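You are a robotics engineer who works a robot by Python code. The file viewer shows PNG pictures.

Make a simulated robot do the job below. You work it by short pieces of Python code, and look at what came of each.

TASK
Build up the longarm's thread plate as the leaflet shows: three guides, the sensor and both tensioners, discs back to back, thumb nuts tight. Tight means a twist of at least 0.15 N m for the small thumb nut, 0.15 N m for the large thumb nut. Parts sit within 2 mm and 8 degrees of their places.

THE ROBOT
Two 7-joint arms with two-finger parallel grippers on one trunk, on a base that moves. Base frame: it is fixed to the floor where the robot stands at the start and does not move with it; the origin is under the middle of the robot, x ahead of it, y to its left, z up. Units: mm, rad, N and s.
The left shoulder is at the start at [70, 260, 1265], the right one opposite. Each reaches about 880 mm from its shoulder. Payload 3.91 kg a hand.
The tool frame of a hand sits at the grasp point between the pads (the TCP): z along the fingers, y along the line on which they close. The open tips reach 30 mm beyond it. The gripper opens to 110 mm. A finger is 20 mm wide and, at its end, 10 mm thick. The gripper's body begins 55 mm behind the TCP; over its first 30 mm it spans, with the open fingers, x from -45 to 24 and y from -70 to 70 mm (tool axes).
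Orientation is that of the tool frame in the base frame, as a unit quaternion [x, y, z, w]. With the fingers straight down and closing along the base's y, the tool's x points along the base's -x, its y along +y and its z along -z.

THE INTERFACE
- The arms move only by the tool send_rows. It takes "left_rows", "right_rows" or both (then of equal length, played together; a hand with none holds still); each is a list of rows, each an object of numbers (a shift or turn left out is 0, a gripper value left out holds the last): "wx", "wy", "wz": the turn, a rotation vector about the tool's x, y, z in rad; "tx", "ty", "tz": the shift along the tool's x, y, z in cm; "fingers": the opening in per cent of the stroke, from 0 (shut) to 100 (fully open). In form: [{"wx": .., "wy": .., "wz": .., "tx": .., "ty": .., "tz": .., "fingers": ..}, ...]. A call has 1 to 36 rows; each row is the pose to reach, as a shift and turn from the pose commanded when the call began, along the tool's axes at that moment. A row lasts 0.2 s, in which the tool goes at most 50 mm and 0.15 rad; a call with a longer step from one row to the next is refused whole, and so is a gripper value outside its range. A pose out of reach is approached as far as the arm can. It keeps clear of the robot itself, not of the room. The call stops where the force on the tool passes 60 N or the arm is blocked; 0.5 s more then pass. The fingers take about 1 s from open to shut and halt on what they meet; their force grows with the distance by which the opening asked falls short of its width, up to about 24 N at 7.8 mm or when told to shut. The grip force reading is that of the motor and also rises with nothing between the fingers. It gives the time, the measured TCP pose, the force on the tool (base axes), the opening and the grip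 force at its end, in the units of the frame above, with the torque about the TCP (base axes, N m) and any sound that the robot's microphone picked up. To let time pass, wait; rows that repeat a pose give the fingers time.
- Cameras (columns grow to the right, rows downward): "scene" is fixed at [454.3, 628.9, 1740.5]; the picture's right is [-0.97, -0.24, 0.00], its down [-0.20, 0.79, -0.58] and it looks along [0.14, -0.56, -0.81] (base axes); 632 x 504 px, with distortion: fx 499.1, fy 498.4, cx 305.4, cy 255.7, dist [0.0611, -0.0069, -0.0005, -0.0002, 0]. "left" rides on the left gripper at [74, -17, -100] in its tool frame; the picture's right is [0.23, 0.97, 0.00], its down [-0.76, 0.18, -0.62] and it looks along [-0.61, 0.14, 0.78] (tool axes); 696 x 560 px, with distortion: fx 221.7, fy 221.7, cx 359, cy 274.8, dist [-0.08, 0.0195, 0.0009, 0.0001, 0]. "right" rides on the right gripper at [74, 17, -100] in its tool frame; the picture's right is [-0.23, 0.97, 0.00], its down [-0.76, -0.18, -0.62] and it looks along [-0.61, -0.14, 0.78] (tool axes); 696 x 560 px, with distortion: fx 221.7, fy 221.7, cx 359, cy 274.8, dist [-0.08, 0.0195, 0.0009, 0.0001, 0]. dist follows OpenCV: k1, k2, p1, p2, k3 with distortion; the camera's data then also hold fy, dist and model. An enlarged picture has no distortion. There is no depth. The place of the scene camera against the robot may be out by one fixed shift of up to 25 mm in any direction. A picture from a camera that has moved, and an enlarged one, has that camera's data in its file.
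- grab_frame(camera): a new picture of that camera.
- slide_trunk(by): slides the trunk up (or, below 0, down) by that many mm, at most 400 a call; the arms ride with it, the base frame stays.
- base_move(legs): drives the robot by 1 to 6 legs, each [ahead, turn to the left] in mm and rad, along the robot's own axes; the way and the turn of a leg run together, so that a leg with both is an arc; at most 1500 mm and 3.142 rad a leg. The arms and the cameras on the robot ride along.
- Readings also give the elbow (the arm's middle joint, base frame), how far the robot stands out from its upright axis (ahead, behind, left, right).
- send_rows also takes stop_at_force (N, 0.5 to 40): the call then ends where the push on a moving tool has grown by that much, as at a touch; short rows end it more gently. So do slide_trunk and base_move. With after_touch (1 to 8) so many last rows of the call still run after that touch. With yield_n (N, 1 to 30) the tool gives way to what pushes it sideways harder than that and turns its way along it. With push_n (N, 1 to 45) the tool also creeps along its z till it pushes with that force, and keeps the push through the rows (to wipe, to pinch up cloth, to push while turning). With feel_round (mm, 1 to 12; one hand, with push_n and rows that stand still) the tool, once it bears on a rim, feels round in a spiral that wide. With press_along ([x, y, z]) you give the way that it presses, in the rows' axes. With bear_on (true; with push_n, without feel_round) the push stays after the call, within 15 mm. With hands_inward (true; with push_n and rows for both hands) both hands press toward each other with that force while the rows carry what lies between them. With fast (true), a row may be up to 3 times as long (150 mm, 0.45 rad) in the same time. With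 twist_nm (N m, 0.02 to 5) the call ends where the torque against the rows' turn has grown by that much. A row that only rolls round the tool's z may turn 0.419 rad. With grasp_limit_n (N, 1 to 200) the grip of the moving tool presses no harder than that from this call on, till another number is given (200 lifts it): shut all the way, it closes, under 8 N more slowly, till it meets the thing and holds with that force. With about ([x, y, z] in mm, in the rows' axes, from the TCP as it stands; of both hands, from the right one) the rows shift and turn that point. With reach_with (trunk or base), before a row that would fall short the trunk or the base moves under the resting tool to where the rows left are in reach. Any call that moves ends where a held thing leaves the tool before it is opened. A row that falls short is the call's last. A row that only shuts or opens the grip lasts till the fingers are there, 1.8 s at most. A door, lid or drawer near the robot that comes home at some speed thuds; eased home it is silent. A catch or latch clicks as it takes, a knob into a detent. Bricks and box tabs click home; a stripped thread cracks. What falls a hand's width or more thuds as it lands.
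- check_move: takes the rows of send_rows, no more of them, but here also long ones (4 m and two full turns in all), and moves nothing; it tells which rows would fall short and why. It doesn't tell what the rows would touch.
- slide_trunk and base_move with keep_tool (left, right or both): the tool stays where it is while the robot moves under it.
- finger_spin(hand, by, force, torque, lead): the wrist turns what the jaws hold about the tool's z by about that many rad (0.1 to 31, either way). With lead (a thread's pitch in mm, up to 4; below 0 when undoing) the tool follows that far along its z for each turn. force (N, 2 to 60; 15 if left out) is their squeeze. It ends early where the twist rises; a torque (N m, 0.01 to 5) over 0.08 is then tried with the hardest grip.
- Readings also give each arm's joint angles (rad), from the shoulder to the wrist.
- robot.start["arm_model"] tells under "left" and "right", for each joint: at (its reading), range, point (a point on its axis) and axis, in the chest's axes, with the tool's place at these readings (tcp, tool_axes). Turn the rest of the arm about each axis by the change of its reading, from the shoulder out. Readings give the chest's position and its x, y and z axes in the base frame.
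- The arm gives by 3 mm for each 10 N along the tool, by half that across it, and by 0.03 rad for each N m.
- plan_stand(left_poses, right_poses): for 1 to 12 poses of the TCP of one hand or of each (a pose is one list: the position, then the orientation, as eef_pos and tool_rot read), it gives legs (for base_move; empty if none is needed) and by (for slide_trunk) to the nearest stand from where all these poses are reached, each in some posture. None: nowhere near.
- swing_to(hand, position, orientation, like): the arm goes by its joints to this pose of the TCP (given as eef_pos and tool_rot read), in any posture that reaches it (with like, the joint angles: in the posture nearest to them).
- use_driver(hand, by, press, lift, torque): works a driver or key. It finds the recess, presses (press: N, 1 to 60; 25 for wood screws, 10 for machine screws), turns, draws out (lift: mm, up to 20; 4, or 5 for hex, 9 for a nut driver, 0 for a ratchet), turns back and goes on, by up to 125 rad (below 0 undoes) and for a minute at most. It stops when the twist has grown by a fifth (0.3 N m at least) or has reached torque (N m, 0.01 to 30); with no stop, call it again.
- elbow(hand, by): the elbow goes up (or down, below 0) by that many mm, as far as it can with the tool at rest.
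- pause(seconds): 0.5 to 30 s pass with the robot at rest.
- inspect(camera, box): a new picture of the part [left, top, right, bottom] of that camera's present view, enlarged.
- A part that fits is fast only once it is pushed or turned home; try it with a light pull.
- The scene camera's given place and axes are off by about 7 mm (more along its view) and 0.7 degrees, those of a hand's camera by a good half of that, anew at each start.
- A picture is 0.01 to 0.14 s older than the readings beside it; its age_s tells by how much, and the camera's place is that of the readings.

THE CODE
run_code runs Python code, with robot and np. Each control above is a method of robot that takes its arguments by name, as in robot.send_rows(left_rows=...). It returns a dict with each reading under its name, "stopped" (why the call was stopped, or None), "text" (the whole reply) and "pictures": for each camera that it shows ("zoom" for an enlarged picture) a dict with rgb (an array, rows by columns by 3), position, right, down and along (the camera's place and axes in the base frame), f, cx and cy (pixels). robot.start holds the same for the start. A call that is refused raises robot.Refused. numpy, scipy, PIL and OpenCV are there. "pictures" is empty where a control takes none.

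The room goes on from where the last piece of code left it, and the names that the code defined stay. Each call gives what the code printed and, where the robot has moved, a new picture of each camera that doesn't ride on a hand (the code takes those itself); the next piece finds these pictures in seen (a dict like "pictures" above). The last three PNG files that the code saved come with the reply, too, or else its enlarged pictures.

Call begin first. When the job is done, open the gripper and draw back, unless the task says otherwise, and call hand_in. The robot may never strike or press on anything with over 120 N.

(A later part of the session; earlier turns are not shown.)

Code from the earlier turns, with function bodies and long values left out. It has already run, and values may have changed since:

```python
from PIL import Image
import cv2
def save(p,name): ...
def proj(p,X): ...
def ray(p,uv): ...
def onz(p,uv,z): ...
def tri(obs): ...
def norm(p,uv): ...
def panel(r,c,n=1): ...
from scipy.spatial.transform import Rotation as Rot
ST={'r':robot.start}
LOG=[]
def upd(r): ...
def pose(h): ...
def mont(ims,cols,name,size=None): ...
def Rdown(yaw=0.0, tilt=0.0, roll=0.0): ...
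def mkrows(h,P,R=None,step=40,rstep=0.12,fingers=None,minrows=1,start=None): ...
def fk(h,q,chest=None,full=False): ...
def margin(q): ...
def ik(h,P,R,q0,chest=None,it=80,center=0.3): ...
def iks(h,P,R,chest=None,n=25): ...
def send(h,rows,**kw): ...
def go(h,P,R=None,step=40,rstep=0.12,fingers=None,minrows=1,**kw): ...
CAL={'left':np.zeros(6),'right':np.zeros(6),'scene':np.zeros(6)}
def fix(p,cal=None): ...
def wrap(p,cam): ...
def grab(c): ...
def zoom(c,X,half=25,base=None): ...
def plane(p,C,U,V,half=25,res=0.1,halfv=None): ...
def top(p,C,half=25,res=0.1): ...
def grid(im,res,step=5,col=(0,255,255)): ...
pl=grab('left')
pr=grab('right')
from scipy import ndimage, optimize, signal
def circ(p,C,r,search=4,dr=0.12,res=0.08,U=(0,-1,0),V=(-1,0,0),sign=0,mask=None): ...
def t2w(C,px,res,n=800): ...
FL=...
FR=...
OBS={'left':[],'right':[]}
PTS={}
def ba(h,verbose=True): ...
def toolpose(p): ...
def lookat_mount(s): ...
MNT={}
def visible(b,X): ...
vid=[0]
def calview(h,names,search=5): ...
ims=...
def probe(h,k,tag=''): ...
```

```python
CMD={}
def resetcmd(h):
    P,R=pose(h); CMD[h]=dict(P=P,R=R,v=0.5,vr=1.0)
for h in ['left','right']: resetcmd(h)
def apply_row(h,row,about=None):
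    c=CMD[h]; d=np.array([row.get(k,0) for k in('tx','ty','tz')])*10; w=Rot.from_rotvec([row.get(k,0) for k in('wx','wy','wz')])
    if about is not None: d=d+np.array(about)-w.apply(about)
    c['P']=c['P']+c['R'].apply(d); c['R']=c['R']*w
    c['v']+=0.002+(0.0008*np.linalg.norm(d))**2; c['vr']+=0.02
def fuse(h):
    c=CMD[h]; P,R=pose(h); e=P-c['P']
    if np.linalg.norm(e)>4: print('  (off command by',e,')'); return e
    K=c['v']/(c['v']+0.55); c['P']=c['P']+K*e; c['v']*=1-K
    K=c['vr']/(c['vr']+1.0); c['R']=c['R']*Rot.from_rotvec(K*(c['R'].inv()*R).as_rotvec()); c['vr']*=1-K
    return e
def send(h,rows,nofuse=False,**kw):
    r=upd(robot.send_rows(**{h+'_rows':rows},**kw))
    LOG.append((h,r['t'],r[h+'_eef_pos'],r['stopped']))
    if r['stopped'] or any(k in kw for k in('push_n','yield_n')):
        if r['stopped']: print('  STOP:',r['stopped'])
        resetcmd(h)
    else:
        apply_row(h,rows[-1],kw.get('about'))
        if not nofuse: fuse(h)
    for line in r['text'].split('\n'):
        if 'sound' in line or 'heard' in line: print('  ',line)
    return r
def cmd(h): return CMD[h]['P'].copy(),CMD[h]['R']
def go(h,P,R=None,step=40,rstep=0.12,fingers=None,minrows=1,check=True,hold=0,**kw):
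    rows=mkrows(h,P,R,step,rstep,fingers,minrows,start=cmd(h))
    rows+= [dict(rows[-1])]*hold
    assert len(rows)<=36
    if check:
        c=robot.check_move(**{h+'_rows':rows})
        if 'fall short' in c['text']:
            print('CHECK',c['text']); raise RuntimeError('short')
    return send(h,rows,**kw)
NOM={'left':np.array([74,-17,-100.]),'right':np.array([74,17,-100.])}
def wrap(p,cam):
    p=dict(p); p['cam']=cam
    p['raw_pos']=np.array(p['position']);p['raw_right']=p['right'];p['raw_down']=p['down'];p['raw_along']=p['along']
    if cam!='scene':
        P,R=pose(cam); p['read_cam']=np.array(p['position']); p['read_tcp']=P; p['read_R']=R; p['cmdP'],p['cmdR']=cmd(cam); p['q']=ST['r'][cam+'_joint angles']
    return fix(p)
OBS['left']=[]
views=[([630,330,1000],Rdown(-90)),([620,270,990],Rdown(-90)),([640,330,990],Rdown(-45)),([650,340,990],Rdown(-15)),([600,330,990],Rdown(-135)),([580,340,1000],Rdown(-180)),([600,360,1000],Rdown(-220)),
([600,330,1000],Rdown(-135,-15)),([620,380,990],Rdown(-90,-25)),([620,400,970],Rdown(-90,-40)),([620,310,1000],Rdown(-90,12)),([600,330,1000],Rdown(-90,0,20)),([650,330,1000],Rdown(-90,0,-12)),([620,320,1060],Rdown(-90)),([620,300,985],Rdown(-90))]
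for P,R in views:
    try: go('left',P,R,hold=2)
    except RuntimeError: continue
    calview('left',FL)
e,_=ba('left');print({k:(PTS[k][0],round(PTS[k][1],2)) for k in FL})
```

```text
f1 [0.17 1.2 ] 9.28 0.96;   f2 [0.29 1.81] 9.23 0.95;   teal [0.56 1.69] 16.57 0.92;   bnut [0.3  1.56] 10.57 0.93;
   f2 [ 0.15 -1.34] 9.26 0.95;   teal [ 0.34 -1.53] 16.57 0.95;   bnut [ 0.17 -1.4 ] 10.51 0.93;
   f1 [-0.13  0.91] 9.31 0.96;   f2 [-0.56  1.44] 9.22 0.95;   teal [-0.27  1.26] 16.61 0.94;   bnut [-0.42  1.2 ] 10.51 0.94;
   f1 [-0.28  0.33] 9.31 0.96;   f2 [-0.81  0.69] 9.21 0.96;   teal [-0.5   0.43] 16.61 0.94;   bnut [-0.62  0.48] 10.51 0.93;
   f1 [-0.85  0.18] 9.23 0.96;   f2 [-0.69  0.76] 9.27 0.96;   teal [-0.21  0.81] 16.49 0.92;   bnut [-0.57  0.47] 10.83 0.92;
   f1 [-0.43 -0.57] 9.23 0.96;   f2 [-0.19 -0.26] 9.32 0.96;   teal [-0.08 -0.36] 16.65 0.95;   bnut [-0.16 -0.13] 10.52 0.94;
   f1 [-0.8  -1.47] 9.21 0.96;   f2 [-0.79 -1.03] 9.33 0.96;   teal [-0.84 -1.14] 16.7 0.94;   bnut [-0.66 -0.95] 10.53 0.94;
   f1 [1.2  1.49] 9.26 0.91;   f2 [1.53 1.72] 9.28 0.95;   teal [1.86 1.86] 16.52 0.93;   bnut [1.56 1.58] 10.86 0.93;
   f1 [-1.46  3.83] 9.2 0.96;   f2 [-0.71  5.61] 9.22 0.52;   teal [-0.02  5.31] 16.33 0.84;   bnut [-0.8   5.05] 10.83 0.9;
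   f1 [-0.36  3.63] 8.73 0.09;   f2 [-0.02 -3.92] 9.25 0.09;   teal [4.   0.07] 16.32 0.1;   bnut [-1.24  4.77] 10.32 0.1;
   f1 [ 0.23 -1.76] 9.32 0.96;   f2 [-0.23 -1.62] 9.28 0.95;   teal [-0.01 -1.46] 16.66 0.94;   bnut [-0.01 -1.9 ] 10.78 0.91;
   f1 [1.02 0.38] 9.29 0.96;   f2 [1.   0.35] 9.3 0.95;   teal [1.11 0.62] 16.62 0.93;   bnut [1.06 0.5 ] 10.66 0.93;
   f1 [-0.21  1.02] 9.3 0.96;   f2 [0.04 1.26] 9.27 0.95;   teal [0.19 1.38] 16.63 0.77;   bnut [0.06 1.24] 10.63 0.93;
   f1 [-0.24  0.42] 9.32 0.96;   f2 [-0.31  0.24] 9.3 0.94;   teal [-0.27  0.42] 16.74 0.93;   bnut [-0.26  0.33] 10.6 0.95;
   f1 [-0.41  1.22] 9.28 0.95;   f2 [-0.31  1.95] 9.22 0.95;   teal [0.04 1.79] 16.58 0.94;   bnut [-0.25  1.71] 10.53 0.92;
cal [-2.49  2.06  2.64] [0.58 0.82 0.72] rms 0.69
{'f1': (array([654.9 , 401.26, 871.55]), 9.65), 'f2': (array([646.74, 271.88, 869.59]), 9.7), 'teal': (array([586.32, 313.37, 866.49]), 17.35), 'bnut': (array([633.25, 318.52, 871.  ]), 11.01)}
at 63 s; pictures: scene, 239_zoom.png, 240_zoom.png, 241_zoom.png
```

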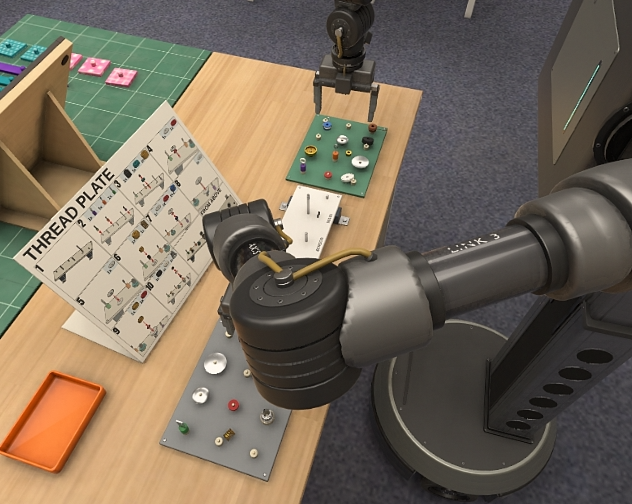

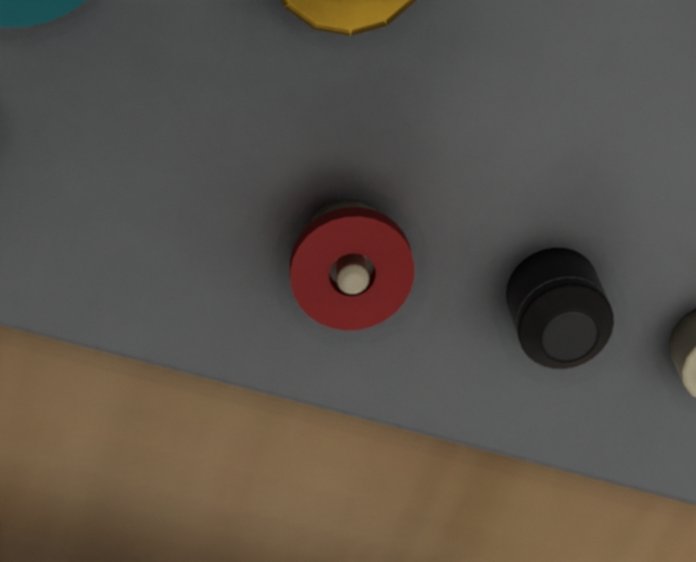

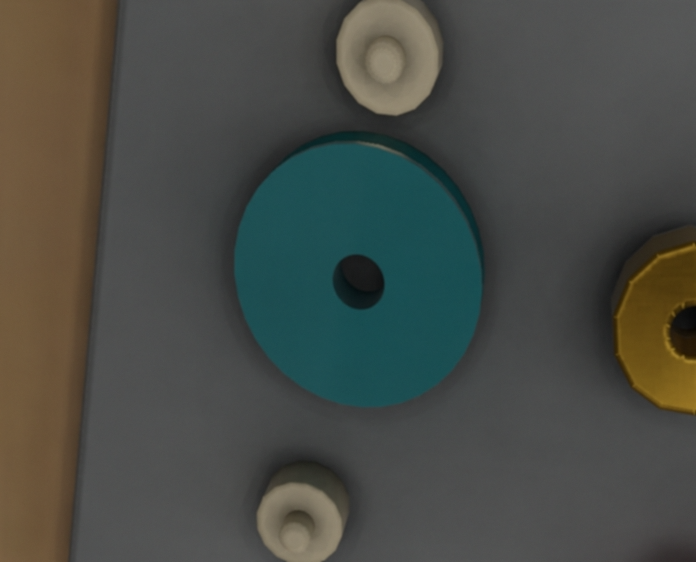

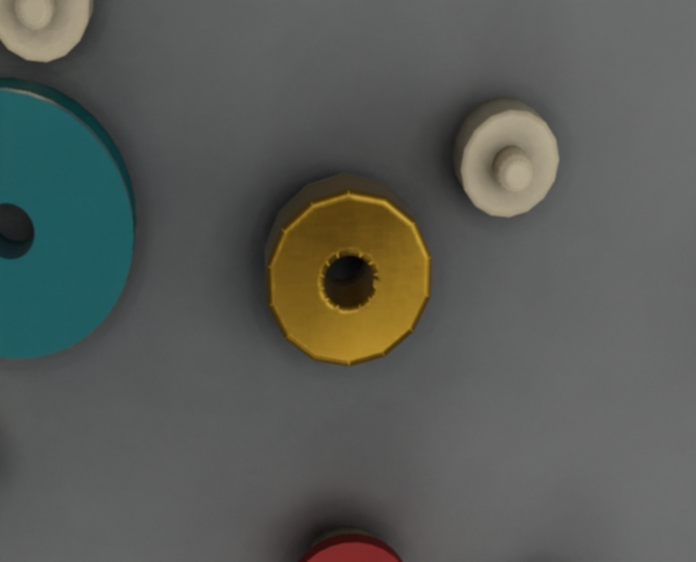

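```python
def campos_tcp(p): return p['read_tcp']+p['read_R'].apply(NOM[p['cam']])
def campos_cmd(p): return p['cmdP']+p['cmdR'].apply(NOM[p['cam']])
def camM(p): return Rot.from_matrix(np.array([p['raw_right'],p['raw_down'],p['raw_along']]).T)
def ba2(h,obs=None,wc=0.0,sig=0.45,show=True):
    obs=OBS[h] if obs is None else obs
    names=sorted({o[0] for o in obs}); vs=sorted({o[1] for o in obs}); nv=len(vs)
    V={}
    for k,v,c in obs: V[v]=c['p']
    base=np.array([(1-wc)*(V[v]['read_cam']+campos_tcp(V[v]))/2+wc*campos_cmd(V[v]) for v in vs])
    Ms=Rot.concatenate([camM(V[v]) for v in vs])
    ki=np.array([names.index(o[0]) for o in obs]); vi=np.array([vs.index(o[1]) for o in obs])
    dirs=[];ang=[]
    for k,v,c in obs:
        p=c['p']; d=np.array([(c['uv'][0]-p['cx'])/p['f'],(c['uv'][1]-p['cy'])/p['f'],1]); dirs.append(d/np.linalg.norm(d))
        ang.append(c['r']/(p['position'][2]-c['X'][2]))
    dirs=np.array(dirs);ang=np.array(ang); n=len(names)
    x0=np.r_[CAL[h],np.concatenate([np.r_[PTS[k][0],PTS[k][1]] for k in names]),np.zeros(6*nv)]
    def res(x):
        pts=x[6:6+4*n].reshape(n,4); dv=x[6+4*n:].reshape(nv,6)
        pos=base+dv[:,:3]+Ms.apply(x[:3]); Rv=Ms*Rot.from_rotvec(dv[:,3:]*1e-3)*Rot.from_rotvec(x[3:6])
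        D=pts[ki,:3]-pos[vi]; dc=Rv[vi].inv().apply(D); dc/=np.linalg.norm(dc,axis=1)[:,None]
        return np.r_[np.cross(dc,dirs).ravel()/0.0003,(ang*(-D[:,2])-pts[ki,3])/0.06,dv[:,:3].ravel()/sig,dv[:,3:].ravel()/0.6,x[:3]/4,x[3:6]/0.01]
    xs=np.ones(len(x0));xs[3:6]=.003
    s=optimize.least_squares(res,x0,loss='soft_l1',f_scale=2,x_scale=xs)
    cov=np.linalg.inv(s.jac.T@s.jac); sd=np.sqrt(np.diag(cov))
    CAL[h]=s.x[:6]
    pts=s.x[6:6+4*n].reshape(n,4); dv=s.x[6+4*n:].reshape(nv,6)
    for i,k in enumerate(names): PTS[k]=(pts[i,:3],pts[i,3])
    if show:
        print('cost',round(s.cost,1),'cal',CAL[h][:3],'+-',sd[:3],np.degrees(CAL[h][3:]),'+-',np.degrees(sd[3:6]))
        print({k:(PTS[k][0],round(float(PTS[k][1]),2)) for k in names},'sd',sd[6:10])
        fitpos=base+dv[:,:3]
        for nm,f in [('cam',lambda p:p['read_cam']),('tcp',campos_tcp),('cmd',campos_cmd)]:
            E=np.array([f(V[v]) for v in vs])-fitpos; print('  ',nm,'mean',E.mean(0),'sd',E.std(0))
    return s
s=ba2('left')
for P,R in [([620,380,990],Rdown(-90,-25)),([620,420,970],Rdown(-90,-40)),([620,440,950],Rdown(-90,-50)),([560,400,970],Rdown(-50,-40)),([520,350,970],Rdown(-20,-35)),([620,330,1000],Rdown(-90))]:
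    try: go('left',P,R,hold=2)
    except RuntimeError: continue
    calview('left',FL,search=6)
s=ba2('left')
```

```text
cost 77.8 cal [-0.22  2.54  3.47] +- [0.36 0.64 0.87] [0.71 0.33 0.36] +- [0.08 0.14 0.16]
{'bnut': (array([633.39, 318.84, 871.69]), 10.88), 'f1': (array([655.04, 401.08, 871.16]), 9.52), 'f2': (array([646.62, 272.83, 871.03]), 9.51), 'teal': (array([586.72, 313.69, 867.42]), 17.05)} sd [0.23 0.24 0.92 0.06]
   cam mean [-0.43 -0.2   0.02] sd [0.39 0.6  0.39]
   tcp mean [ 0.43  0.26 -0.02] sd [0.65 0.45 0.57]
   cmd mean [ 0.4   0.04 -0.25] sd [0.65 0.67 0.38]
   f1 [-1.82 -1.11] 9.48 0.96;   f2 [-1.96 -0.75] 9.46 0.95;   teal [-1.82 -0.94] 16.99 0.94;   bnut [-1.98 -0.86] 11.23 0.93;
   f1 [-0.01 -2.52] 9.56 0.96;   f2 [ 0.01 -3.53] 9.57 0.93;   teal [-0.48 -3.3 ] 17.16 0.9;   bnut [-0.04 -2.56] 11.15 0.9;
   f1 [-0.22 -1.61] 9.52 0.96;   f2 [-0.08 -1.98] 9.52 0.73;   teal [-0.32 -1.76] 17.05 0.87;   bnut [-0.28 -1.04] 11.56 0.83;
   f1 [ 0.22 -1.85] 9.52 0.96;   f2 [-0.07 -1.85] 9.49 0.93;   teal [-0.06 -1.91] 17.02 0.95;   bnut [-0.49 -1.54] 11.14 0.92;
   f1 [-0.4   0.07] 9.45 0.95;   f2 [-0.01  0.27] 9.51 0.92;   teal [0.17 0.22] 17.03 0.94;   bnut [-0.69  0.01] 11.1 0.9;
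   f1 [-0.25 -0.6 ] 9.47 0.96;   f2 [-0.16 -0.06] 9.45 0.96;   teal [ 0.04 -0.28] 17.01 0.93;   bnut [-0.03 -0.31] 10.9 0.94;
cost 135.4 cal [-0.23  2.3   3.45] +- [0.32 0.51 0.83] [0.62 0.38 0.29] +- [0.05 0.1  0.08]
{'bnut': (array([633.38, 318.8 , 872.05]), 10.94), 'f1': (array([654.82, 400.92, 871.69]), 9.48), 'f2': (array([646.61, 273.04, 871.72]), 9.47), 'teal': (array([586.84, 313.69, 868.13]), 16.97)} sd [0.2  0.19 0.39 0.05]
   cam mean [-0.39 -0.29 -0.01] sd [0.45 0.61 0.42]
   tcp mean [0.4  0.32 0.01] sd [0.74 0.49 0.5 ]
   cmd mean [ 0.45  0.17 -0.27] sd [0.62 0.59 0.39]
at 73 s; pictures: scene, 282_zoom.png, 283_zoom.png, 284_zoom.png
```

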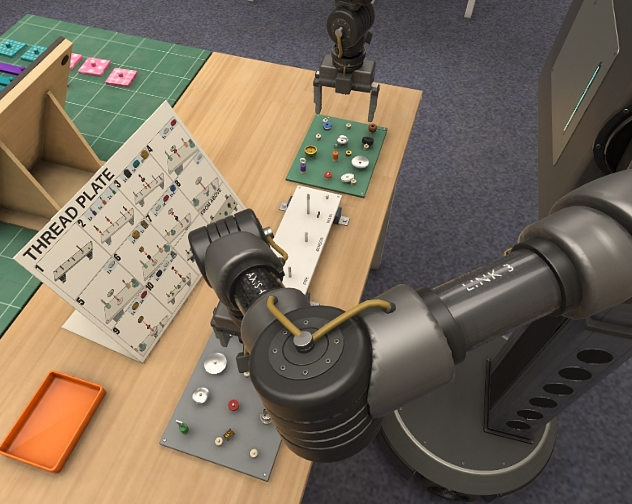

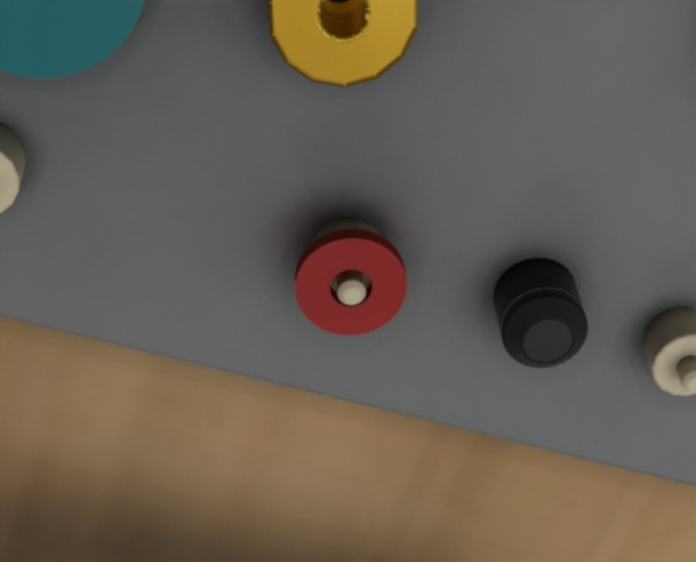

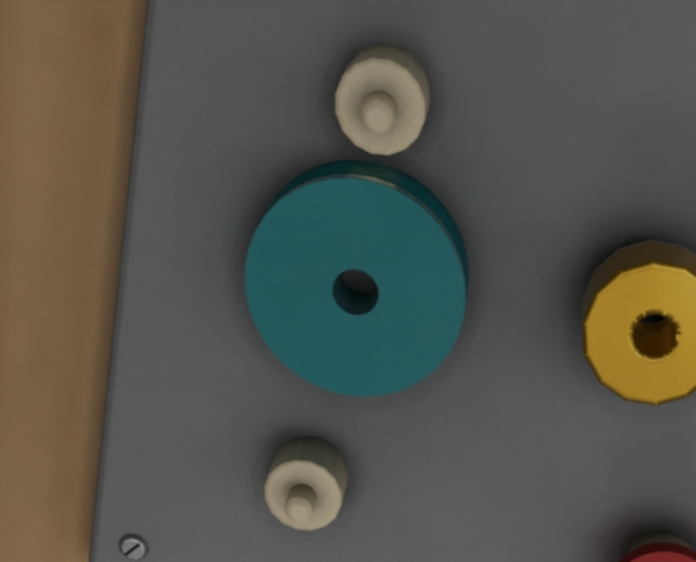

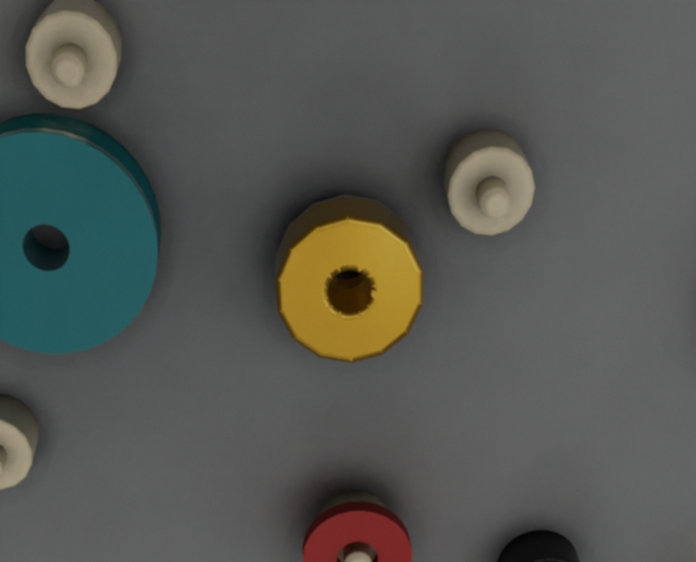

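```python
def settle(h=None,s=0.5):
    return upd(robot.pause(seconds=s))
OBS['right']=[o for o in OBS['right'] if False]
for k in FR:
    X,r_=PTS[k]
    o=pr['position']; z=872 if k!='spacer' else 866
    X2=o+(X-o)*(z-o[2])/(X[2]-o[2]); PTS[k]=(X2,r_*(z-o[2])/(X[2]-o[2]))
print({k:PTS[k] for k in FR})
def run_views(h,views,F,search=6):
    for P,R in views:
        try: go(h,P,R,hold=1)
        except RuntimeError: continue
        settle(); calview(h,F,search=search)
run_views('right',[([600,-260,1000],Rdown(90)),([600,-300,990],Rdown(90)),([600,-280,1050],Rdown(90)),([620,-290,1000],Rdown(60)),([590,-290,1000],Rdown(125))],FR,search=5)
s=ba2('right')
run_views('right',[([570,-310,1000],Rdown(170)),([580,-330,1000],Rdown(215)),([590,-320,1000],Rdown(135,-15)),([600,-350,990],Rdown(90,-22)),([600,-390,970],Rdown(90,-38))],FR,search=5)
s=ba2('right')
```

```text
{'f3': (array([ 619.  , -193.42,  872.  ]), np.float64(9.455872786769437)), 'blue': (array([ 662.86, -371.38,  872.  ]), np.float64(3.4901387983329917)), 'spacer': (array([ 587.21, -285.75,  866.  ]), np.float64(7.05215277923133)), 'brown': (array([ 543.08, -383.21,  872.  ]), np.float64(3.665945721960735))}
   f3 [-0.12  1.84] 9.49 0.97;   blue [0.28 1.48] 3.51 0.99;   spacer [-0.03  1.5 ] 7.06 0.96;
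   f3 [-0.28  0.82] 9.43 0.96;   blue [-0.48  1.04] 3.48 0.99;   spacer [-0.18  1.18] 7.05 0.99;   brown [-0.45  2.61] 3.68 0.97;
   f3 [-0.39  1.31] 9.48 0.96;   blue [-0.24  0.76] 3.49 0.99;   spacer [-0.45  1.05] 7.09 0.99;   brown [-0.54  1.7 ] 3.66 0.98;
   f3 [ 1.45 -0.72] 9.51 0.97;   blue [ 1.44 -1.76] 3.49 0.99;   spacer [ 1.28 -1.24] 7.09 0.99;   brown [ 1.23 -1.45] 3.71 0.97;
   f3 [0.25 1.17] 9.46 0.96;   blue [0.42 1.34] 3.5 0.99;   spacer [0.3  1.36] 7.05 0.99;   brown [-1.17  2.37] 3.67 0.95;
cost 8.5 cal [ 2.83 -1.2  -0.91] +- [1.03 2.69 3.26] [-0.1  -0.24  0.11] +- [0.22 0.33 0.4 ]
{'blue': (array([ 662.26, -372.36,  868.47]), 3.54), 'brown': (array([ 541.79, -382.01,  877.39]), 3.59), 'f3': (array([ 618.23, -191.93,  869.61]), 9.56), 'spacer': (array([ 585.73, -285.41,  864.04]), 7.12)} sd [1.04 1.01 4.59 0.04]
   cam mean [-0.41  0.47  0.15] sd [0.59 0.64 0.54]
   tcp mean [ 0.42 -0.52 -0.14] sd [0.44 0.4  0.14]
   cmd mean [ 0.23 -0.68 -0.24] sd [0.46 0.42 0.5 ]
   f3 [-1.54  0.92] 9.65 0.97;   blue [-1.29 -0.01] 3.58 0.99;   spacer [-1.76  0.46] 7.17 0.98;   brown [-2.11 -0.24] 3.6 0.93;
   f3 [-1.79 -0.92] 9.56 0.97;   blue [-1.39 -0.38] 3.54 0.99;   spacer [-1.58 -0.79] 7.11 0.98;   brown [-1.5  -1.04] 3.55 0.93;
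   f3 [-0.9   1.51] 9.64 0.96;   blue [-0.36  0.32] 3.6 0.99;   spacer [-0.99  0.77] 7.16 0.98;   brown [-1.37  0.29] 3.61 0.93;
   f3 [-0.14  1.71] 9.58 0.95;   blue [-0.16  1.19] 3.54 0.99;   spacer [-0.16  1.36] 7.09 0.96;   brown [-0.13  1.57] 3.6 0.94;
   f3 [0.49 5.1 ] 9.68 0.64;   blue [0.83 2.83] 3.56 0.99;   spacer [0.16 3.82] 7.09 0.93;   brown [-0.39  3.71] 3.61 0.98;
cost 21.2 cal [ 2.79 -1.15 -1.12] +- [0.4  1.02 1.69] [-0.03 -0.18  0.13] +- [0.07 0.15 0.15]
{'blue': (array([ 661.62, -372.48,  870.09]), 3.53), 'brown': (array([ 541.98, -382.13,  879.88]), 3.55), 'f3': (array([ 617.61, -193.45,  871.66]), 9.51), 'spacer': (array([ 585.41, -286.16,  865.94]), 7.07)} sd [0.51 0.53 0.77 0.03]
   cam mean [-0.32  0.32  0.04] sd [0.49 0.52 0.63]
   tcp mean [ 0.35 -0.34 -0.03] sd [0.51 0.4  0.34]
   cmd mean [ 0.34 -0.25 -0.27] sd [0.55 0.51 0.48]
at 95 s; pictures: scene, 362_zoom.png, 363_zoom.png, 364_zoom.png
```

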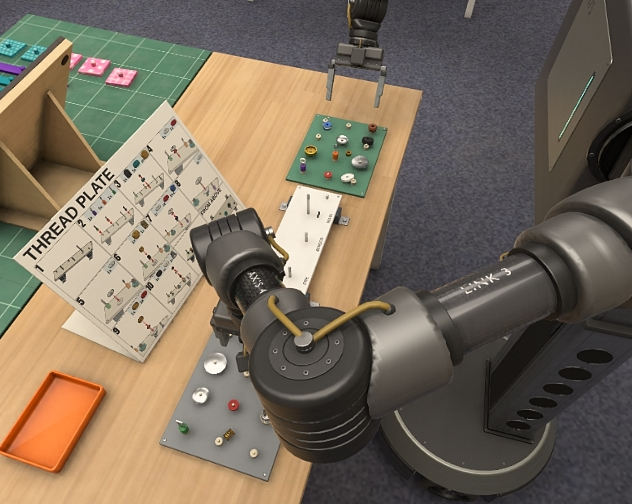

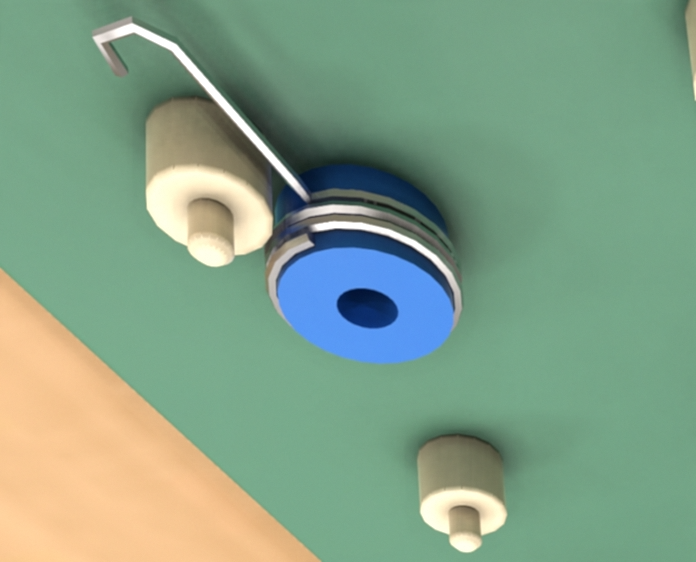

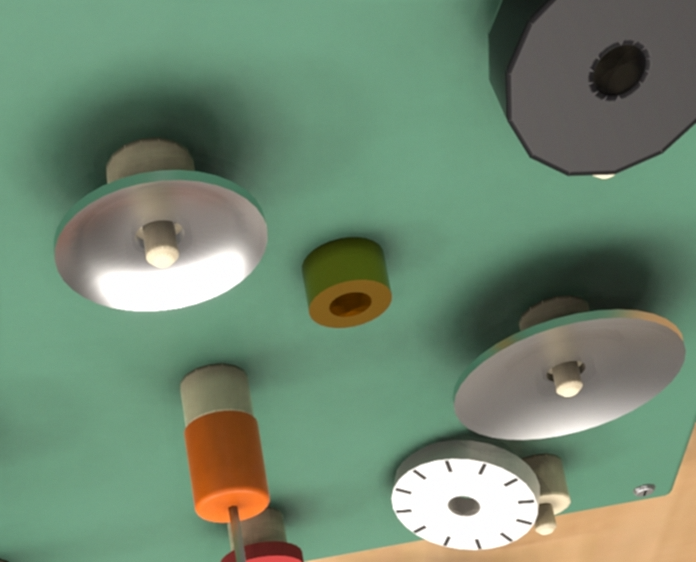

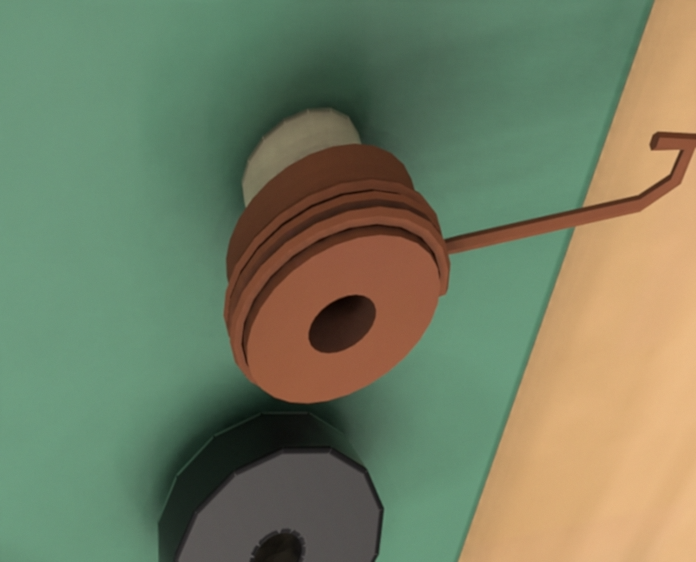

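```python
run_views('right',[([600,-410,955],Rdown(90,-48)),([540,-370,970],Rdown(55,-38)),([600,-290,1000],Rdown(90,0,20)),([590,-290,1000],Rdown(90,0,-15)),([600,-270,1000],Rdown(90,12)),([600,-280,970],Rdown(90))],FR,search=5)
s=ba2('right')
# nominal mount rotation, averaged
MR={}
for h in ['left','right']:
    V={v:c['p'] for k,v,c in OBS[h]}
    Rs=Rot.concatenate([p['read_R'].inv()*camM(p) for p in V.values()]); MR[h]=Rs.mean()
    D=np.array([(camM(p)*MR[h].inv()).inv().apply(p['read_cam']-p['read_tcp']) for p in V.values()])
    print(h,np.degrees(MR[h].as_rotvec()),np.degrees((MR[h].inv()*Rs).as_rotvec()).std(0),D.mean(0),D.std(0))
    E=np.array([np.degrees((p['cmdR'].inv()*camM(p)*MR[h].inv()).as_rotvec()) for p in V.values()]); print('  rot off command',E.mean(0),E.std(0))
```

```text
f3 [0.05 2.07] 10.0 0.66;   blue [0.   1.94] 3.5 0.99;   spacer [-0.16  1.71] 6.97 0.89;   brown [-0.44  2.05] 3.53 0.98;
   f3 [-1.08 -0.8 ] 9.49 0.94;   blue [-1.3  -0.68] 3.43 0.99;   spacer [-0.96 -0.63] 6.98 0.95;   brown [-0.98 -0.35] 3.54 0.99;
   f3 [-0.95  1.72] 9.52 0.97;   blue [-1.    1.31] 3.52 0.99;   spacer [-1.    1.63] 7.1 0.99;   brown [-1.22  1.44] 3.58 0.98;
   f3 [-1.51  1.67] 9.54 0.96;   blue [-1.73  1.23] 3.54 0.99;   spacer [-1.7   1.43] 7.1 0.99;   brown [-1.82  1.35] 3.57 0.97;
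   f3 [-0.89  0.57] 9.52 0.97;   blue [-1.01  0.38] 3.52 0.99;   spacer [-0.92  0.36] 7.05 0.95;   brown [-0.96  0.25] 3.56 0.96;
   f3 [-0.99 -0.62] 9.51 0.97;   blue [-0.9  -0.78] 3.54 0.99;   spacer [-0.95 -0.69] 7.08 0.99;   brown [-0.91 -0.87] 3.58 0.96;
cost 42.8 cal [ 3.02 -1.03 -1.1 ] +- [0.3  0.64 1.13] [-0.05 -0.3   0.25] +- [0.05 0.08 0.07]
{'blue': (array([ 661.28, -372.56,  870.15]), 3.52), 'brown': (array([ 541.64, -381.83,  880.14]), 3.55), 'f3': (array([ 617.82, -193.33,  871.78]), 9.51), 'spacer': (array([ 585.35, -286.  ,  866.1 ]), 7.06)} sd [0.38 0.37 0.45 0.02]
   cam mean [-0.39  0.38  0.04] sd [0.55 0.71 0.51]
   tcp mean [ 0.41 -0.4  -0.03] sd [0.52 0.34 0.58]
   cmd mean [ 0.41 -0.44 -0.3 ] sd [0.48 0.44 0.4 ]
left [-32.53 -25.81  73.76] [0.08 0.05 0.06] [ 73.42 -17.75 -99.76] [0.82 0.81 0.77]
  rot off command [-0.04  0.01  0.02] [0.11 0.11 0.12]
right [-27.4  -34.57  98.76] [0.1  0.07 0.09] [ 73.11  17.68 -99.95] [0.76 0.57 0.77]
  rot off command [0.02 0.1  0.02] [0.06 0.12 0.14]
at 107 s; pictures: scene, 411_zoom.png, 412_zoom.png, 413_zoom.png
```

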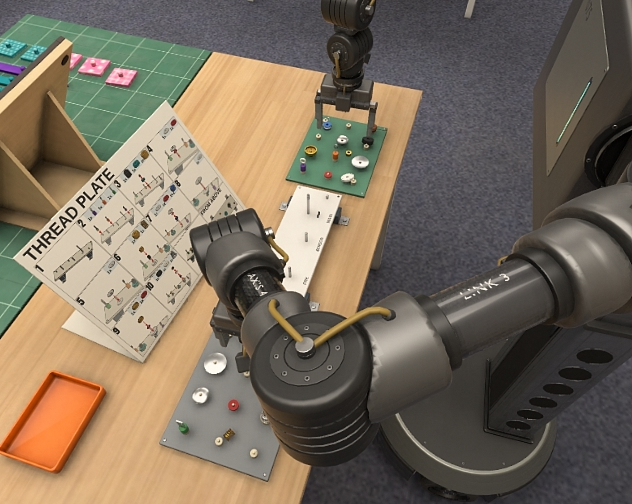

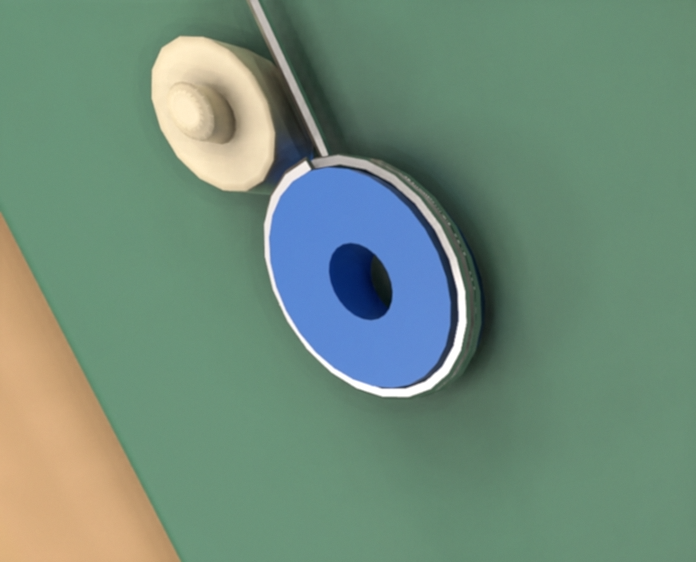

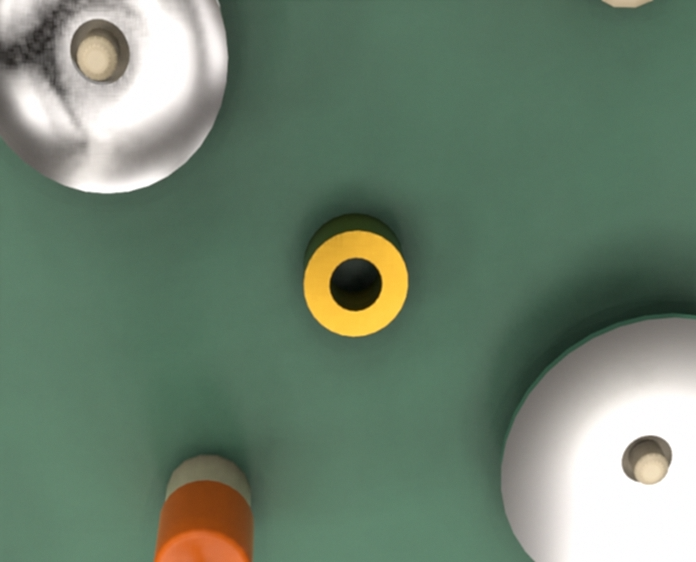

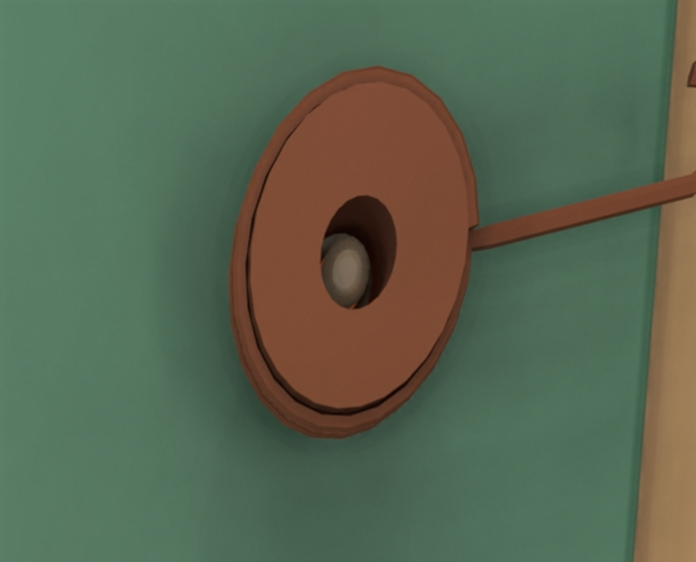

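```python
NOMR={'left':np.array([73.3,-17.7,-99.9]),'right':np.array([73.3,17.7,-99.9])}
TC={}
for h in ['left','right']:
    TC[h]=[(NOM[h]+NOMR[h])/2+MR[h].apply(CAL[h][:3]),MR[h]*Rot.from_rotvec(CAL[h][3:])]; print(h,TC[h][0])
def place(p,P,R):
    q=dict(p); pos,Rc=TC[p['cam']]; q['position']=np.array(P)+R.apply(pos); q['right'],q['down'],q['along']=(R*Rc).as_matrix().T; q['P']=np.array(P,float); q['R']=R; return q
def intool(p): return place(p,np.zeros(3),Rot.identity())
def wrap(p,cam):
    p=dict(p); p['cam']=cam
    p['raw_pos']=np.array(p['position']);p['raw_right']=p['right'];p['raw_down']=p['down'];p['raw_along']=p['along']
    if cam=='scene': return fix(p)
    P,R=pose(cam); p['read_cam']=np.array(p['position']); p['read_tcp']=P; p['read_R']=R; p['cmdP'],p['cmdR']=cmd(cam); p['q']=ST['r'][cam+'_joint angles']
    Rt=camM(p)*MR[cam].inv(); a=(p['read_cam']-Rt.apply(NOMR[cam])+P)/2
    if np.linalg.norm(p['cmdP']-a)<2.2: a=0.65*a+0.35*p['cmdP']
    return place(p,a,Rt)
def zoomt(h,Xt,half=25,base=None):
    b=grab(h) if base is None else base
    return zoom(h,b['P']+b['R'].apply(Xt),half,b)
def draw(p,polys,col=(0,255,0),im=None,closed=True):
    im=p['rgb'].copy() if im is None else im
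    for poly in polys:
        uv=proj(p,poly); cv2.polylines(im,[np.round(uv*16).astype(np.int32)],closed,col,1,cv2.LINE_AA,4)
    return im
def fingerpolys(w):
    out=[]
    for s in(-1,1):
        y=s*w/2
        out.append([[10,y,-10],[10,y,30],[-10,y,30],[-10,y,-10]]); out.append([[10,y,30],[10,y+s*10,30]])
    return out
def grip(h,pct,n=1,**kw): return send(h,[dict(fingers=float(pct))]*n,nofuse=True,**kw)
ims=[];FING={}
for h in ['left','right']:
    for pct in [40,15,0]:
        r=grip(h,pct); r=settle(); w=r[h+'_grip_width']; print(h,pct,w,r[h+'_finger_force'])
        z=intool(zoomt(h,[0,0,18],36)); FING[h,pct]=(z,w); ims.append(draw(z,fingerpolys(w),closed=False))
mont(ims,3,'m.png')
```

```text
left [ 69.75 -16.68 -98.69]
right [  74.42   20.63 -100.16]
left 40 43.9 0.1
left 15 16.7 0.0
left 0 0.0 18.1
right 40 43.7 0.0
right 15 16.8 0.0
right 0 0.2 18.3
at 115 s; pictures: scene
```

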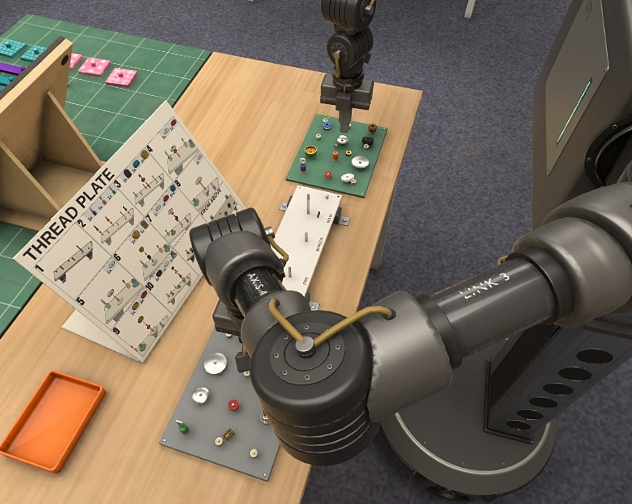

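View /workdir/runs/start0/m.png

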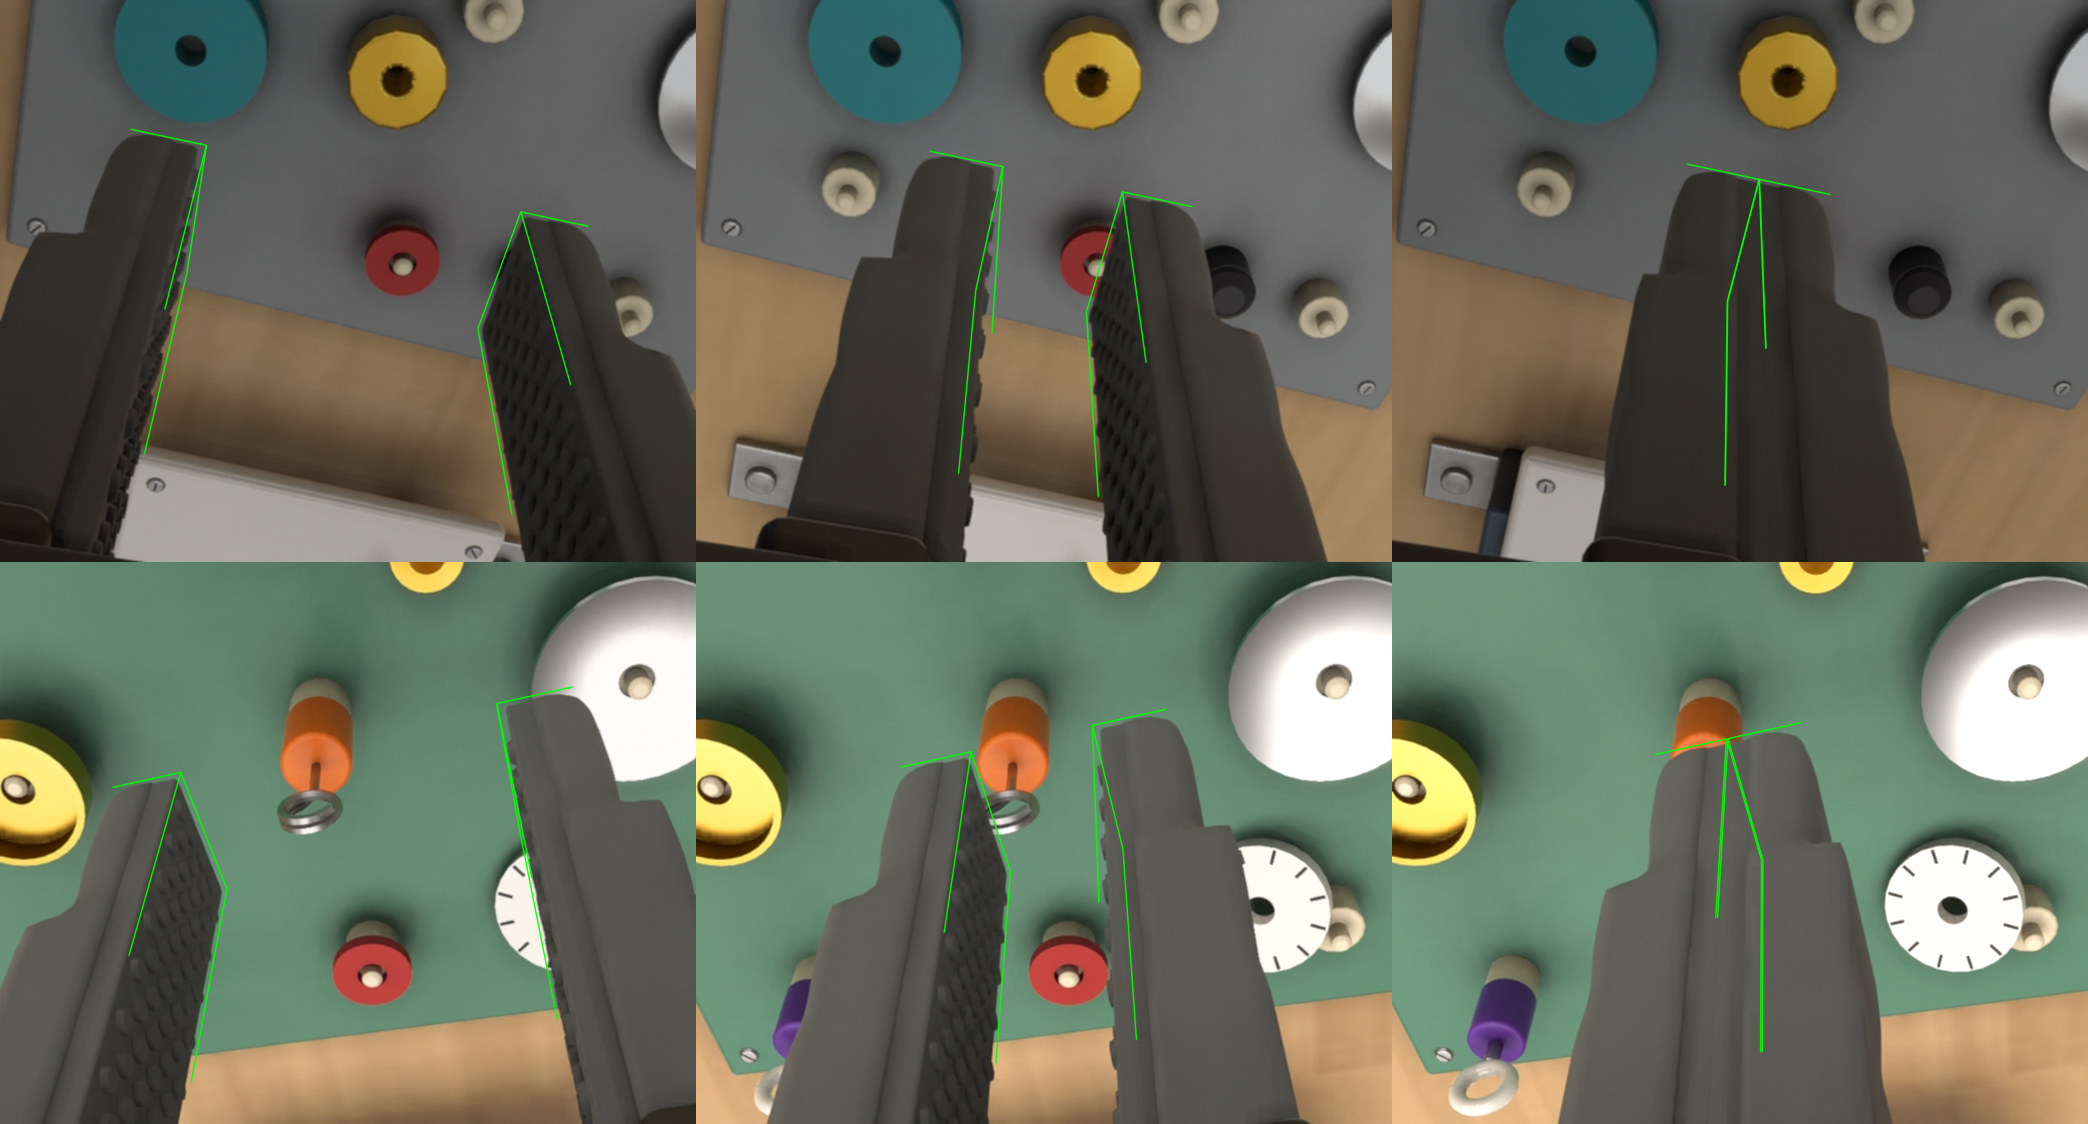

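```python
grip('left',60);grip('right',60)
go('right',[600,-330,1030],Rdown(90))
go('left',[640,470,960],Rdown(-90,-45),hold=1); settle(); b=grab('left')
ims=[zoom('left',X,hf,b)['rgb'] for X,hf in [([705,335,870],28),([712,397,870],25),([655,458,862],22),([590,405,875],25),([690,275,865],25),([720,460,885],28)]]
mont(ims,3,'m.png',(620,499))
go('left',[620,330,1030],Rdown(-90))
go('left',[620,0,1030],Rdown(-90),hold=1); settle(); b=grab('left'); pb1=b
Image.fromarray(grid(plane(b,[620,20,890],[0,-1,0],[-1,0,0],190,0.3,90),0.3,20)).save('m2.png')
```

```text
at 126 s; pictures: scene, m.png, m2.png
```

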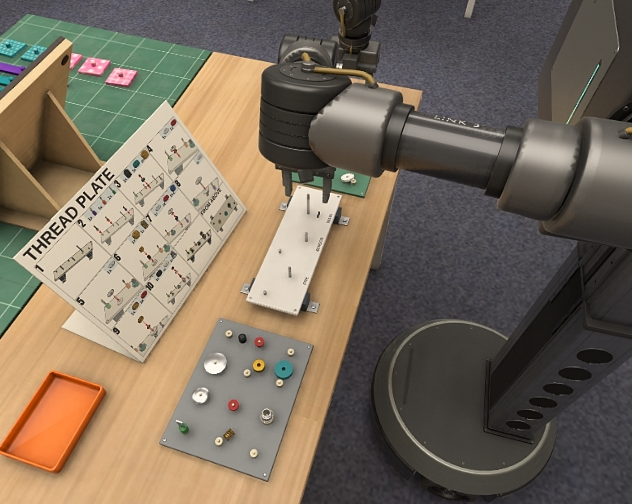

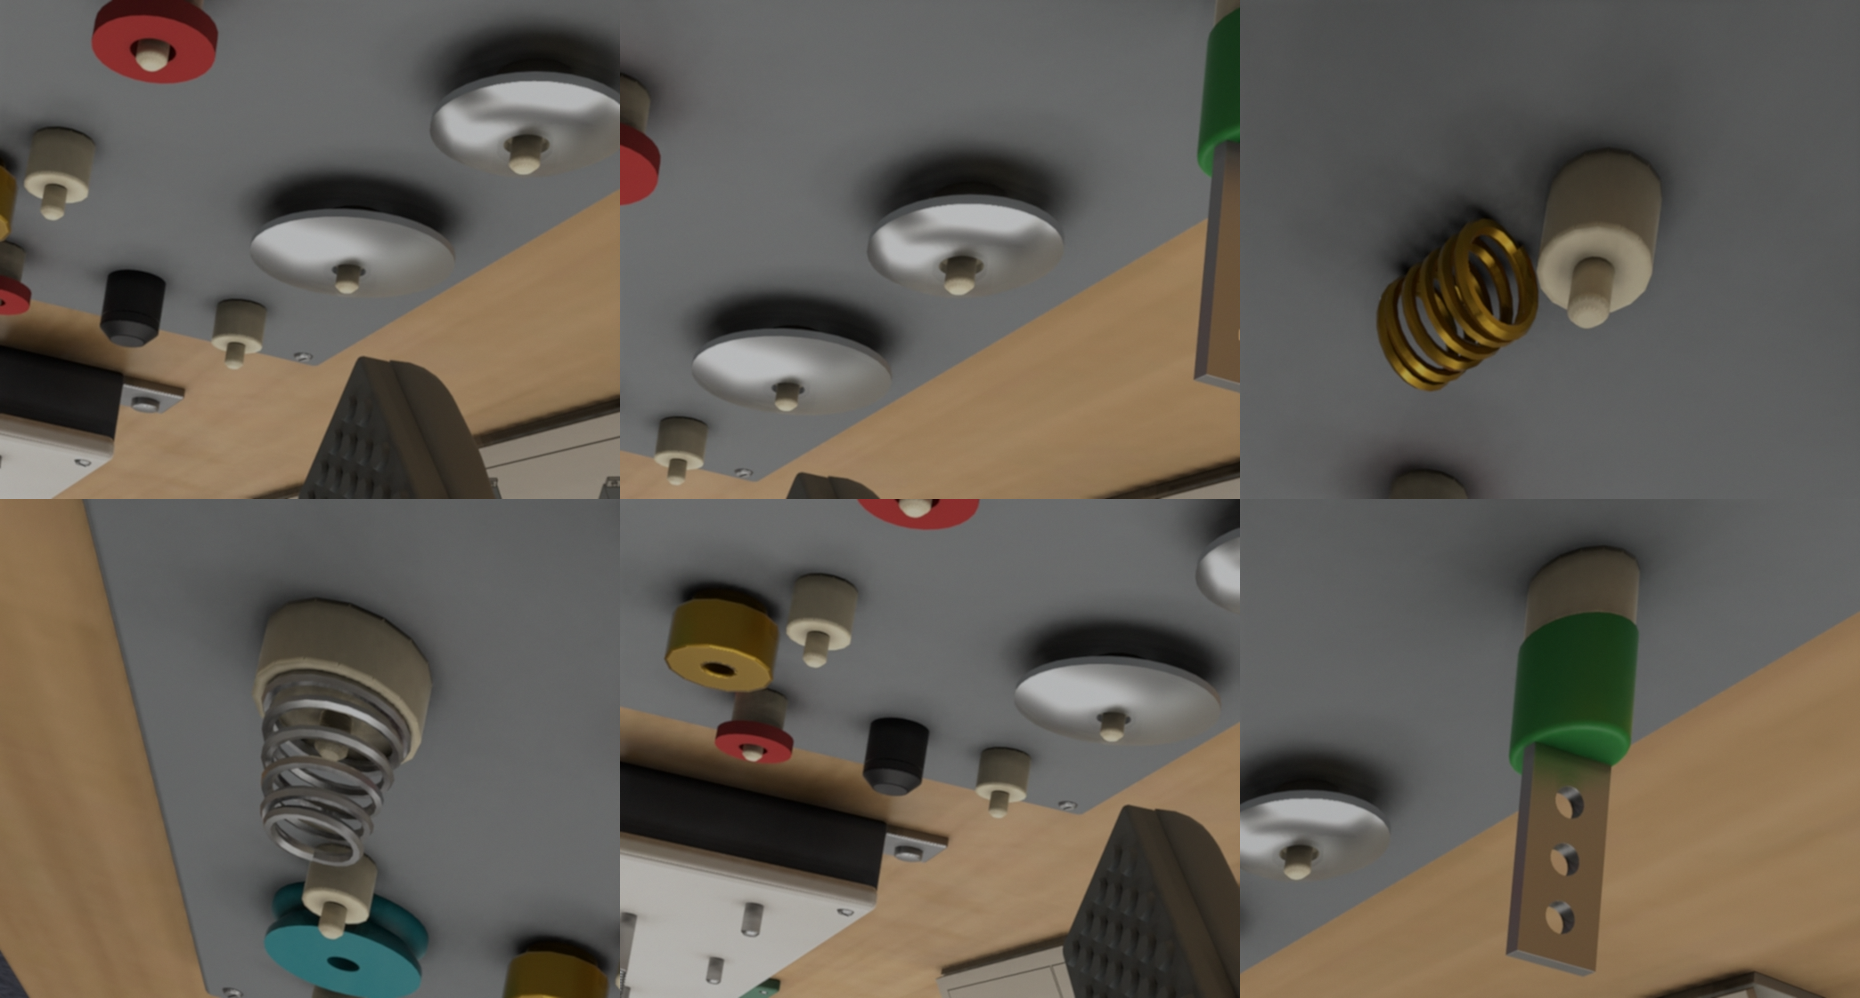

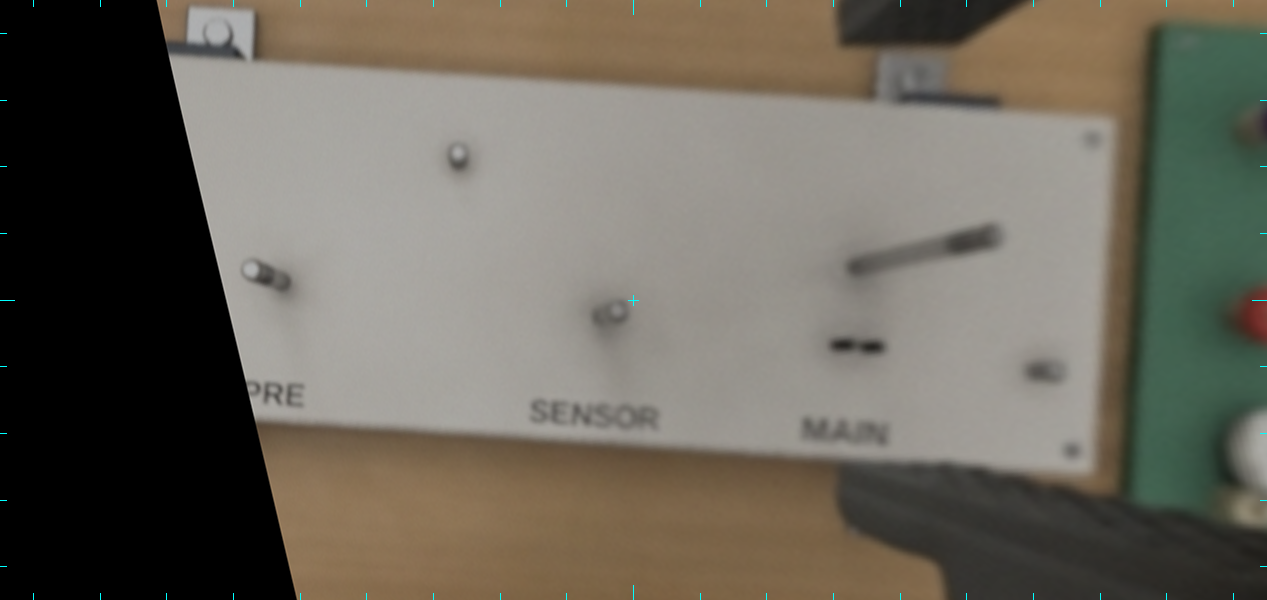

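```python
def w1(px): return np.array([620-(px[1]-299.5)*0.3,20-(px[0]-633)*0.3,890])
tops1={'pre':w1((251,270)),'or':w1((458,153)),'sen':w1((617,311)),'main':w1((995,236)),'pu':w1((1056,371)),'s1':w1((1092,139)),'s2':w1((1072,451)),'k1':w1((849,345)),'k2':w1((878,347))}
zs1={k:zoom('left',X,14,pb1) for k,X in tops1.items()}
mont([grid(top(zs1[k],tops1[k],12,0.08),0.08,2) for k in tops1],5,'m.png')
go('left',[620,140,1010],Rdown(-90),hold=1); settle(); b=grab('left'); pb2=b
Image.fromarray(grid(plane(b,[620,80,890],[0,-1,0],[-1,0,0],190,0.3,90),0.3,20)).save('m2.png')
```

```text
at 128 s; pictures: scene, m.png, m2.png
```

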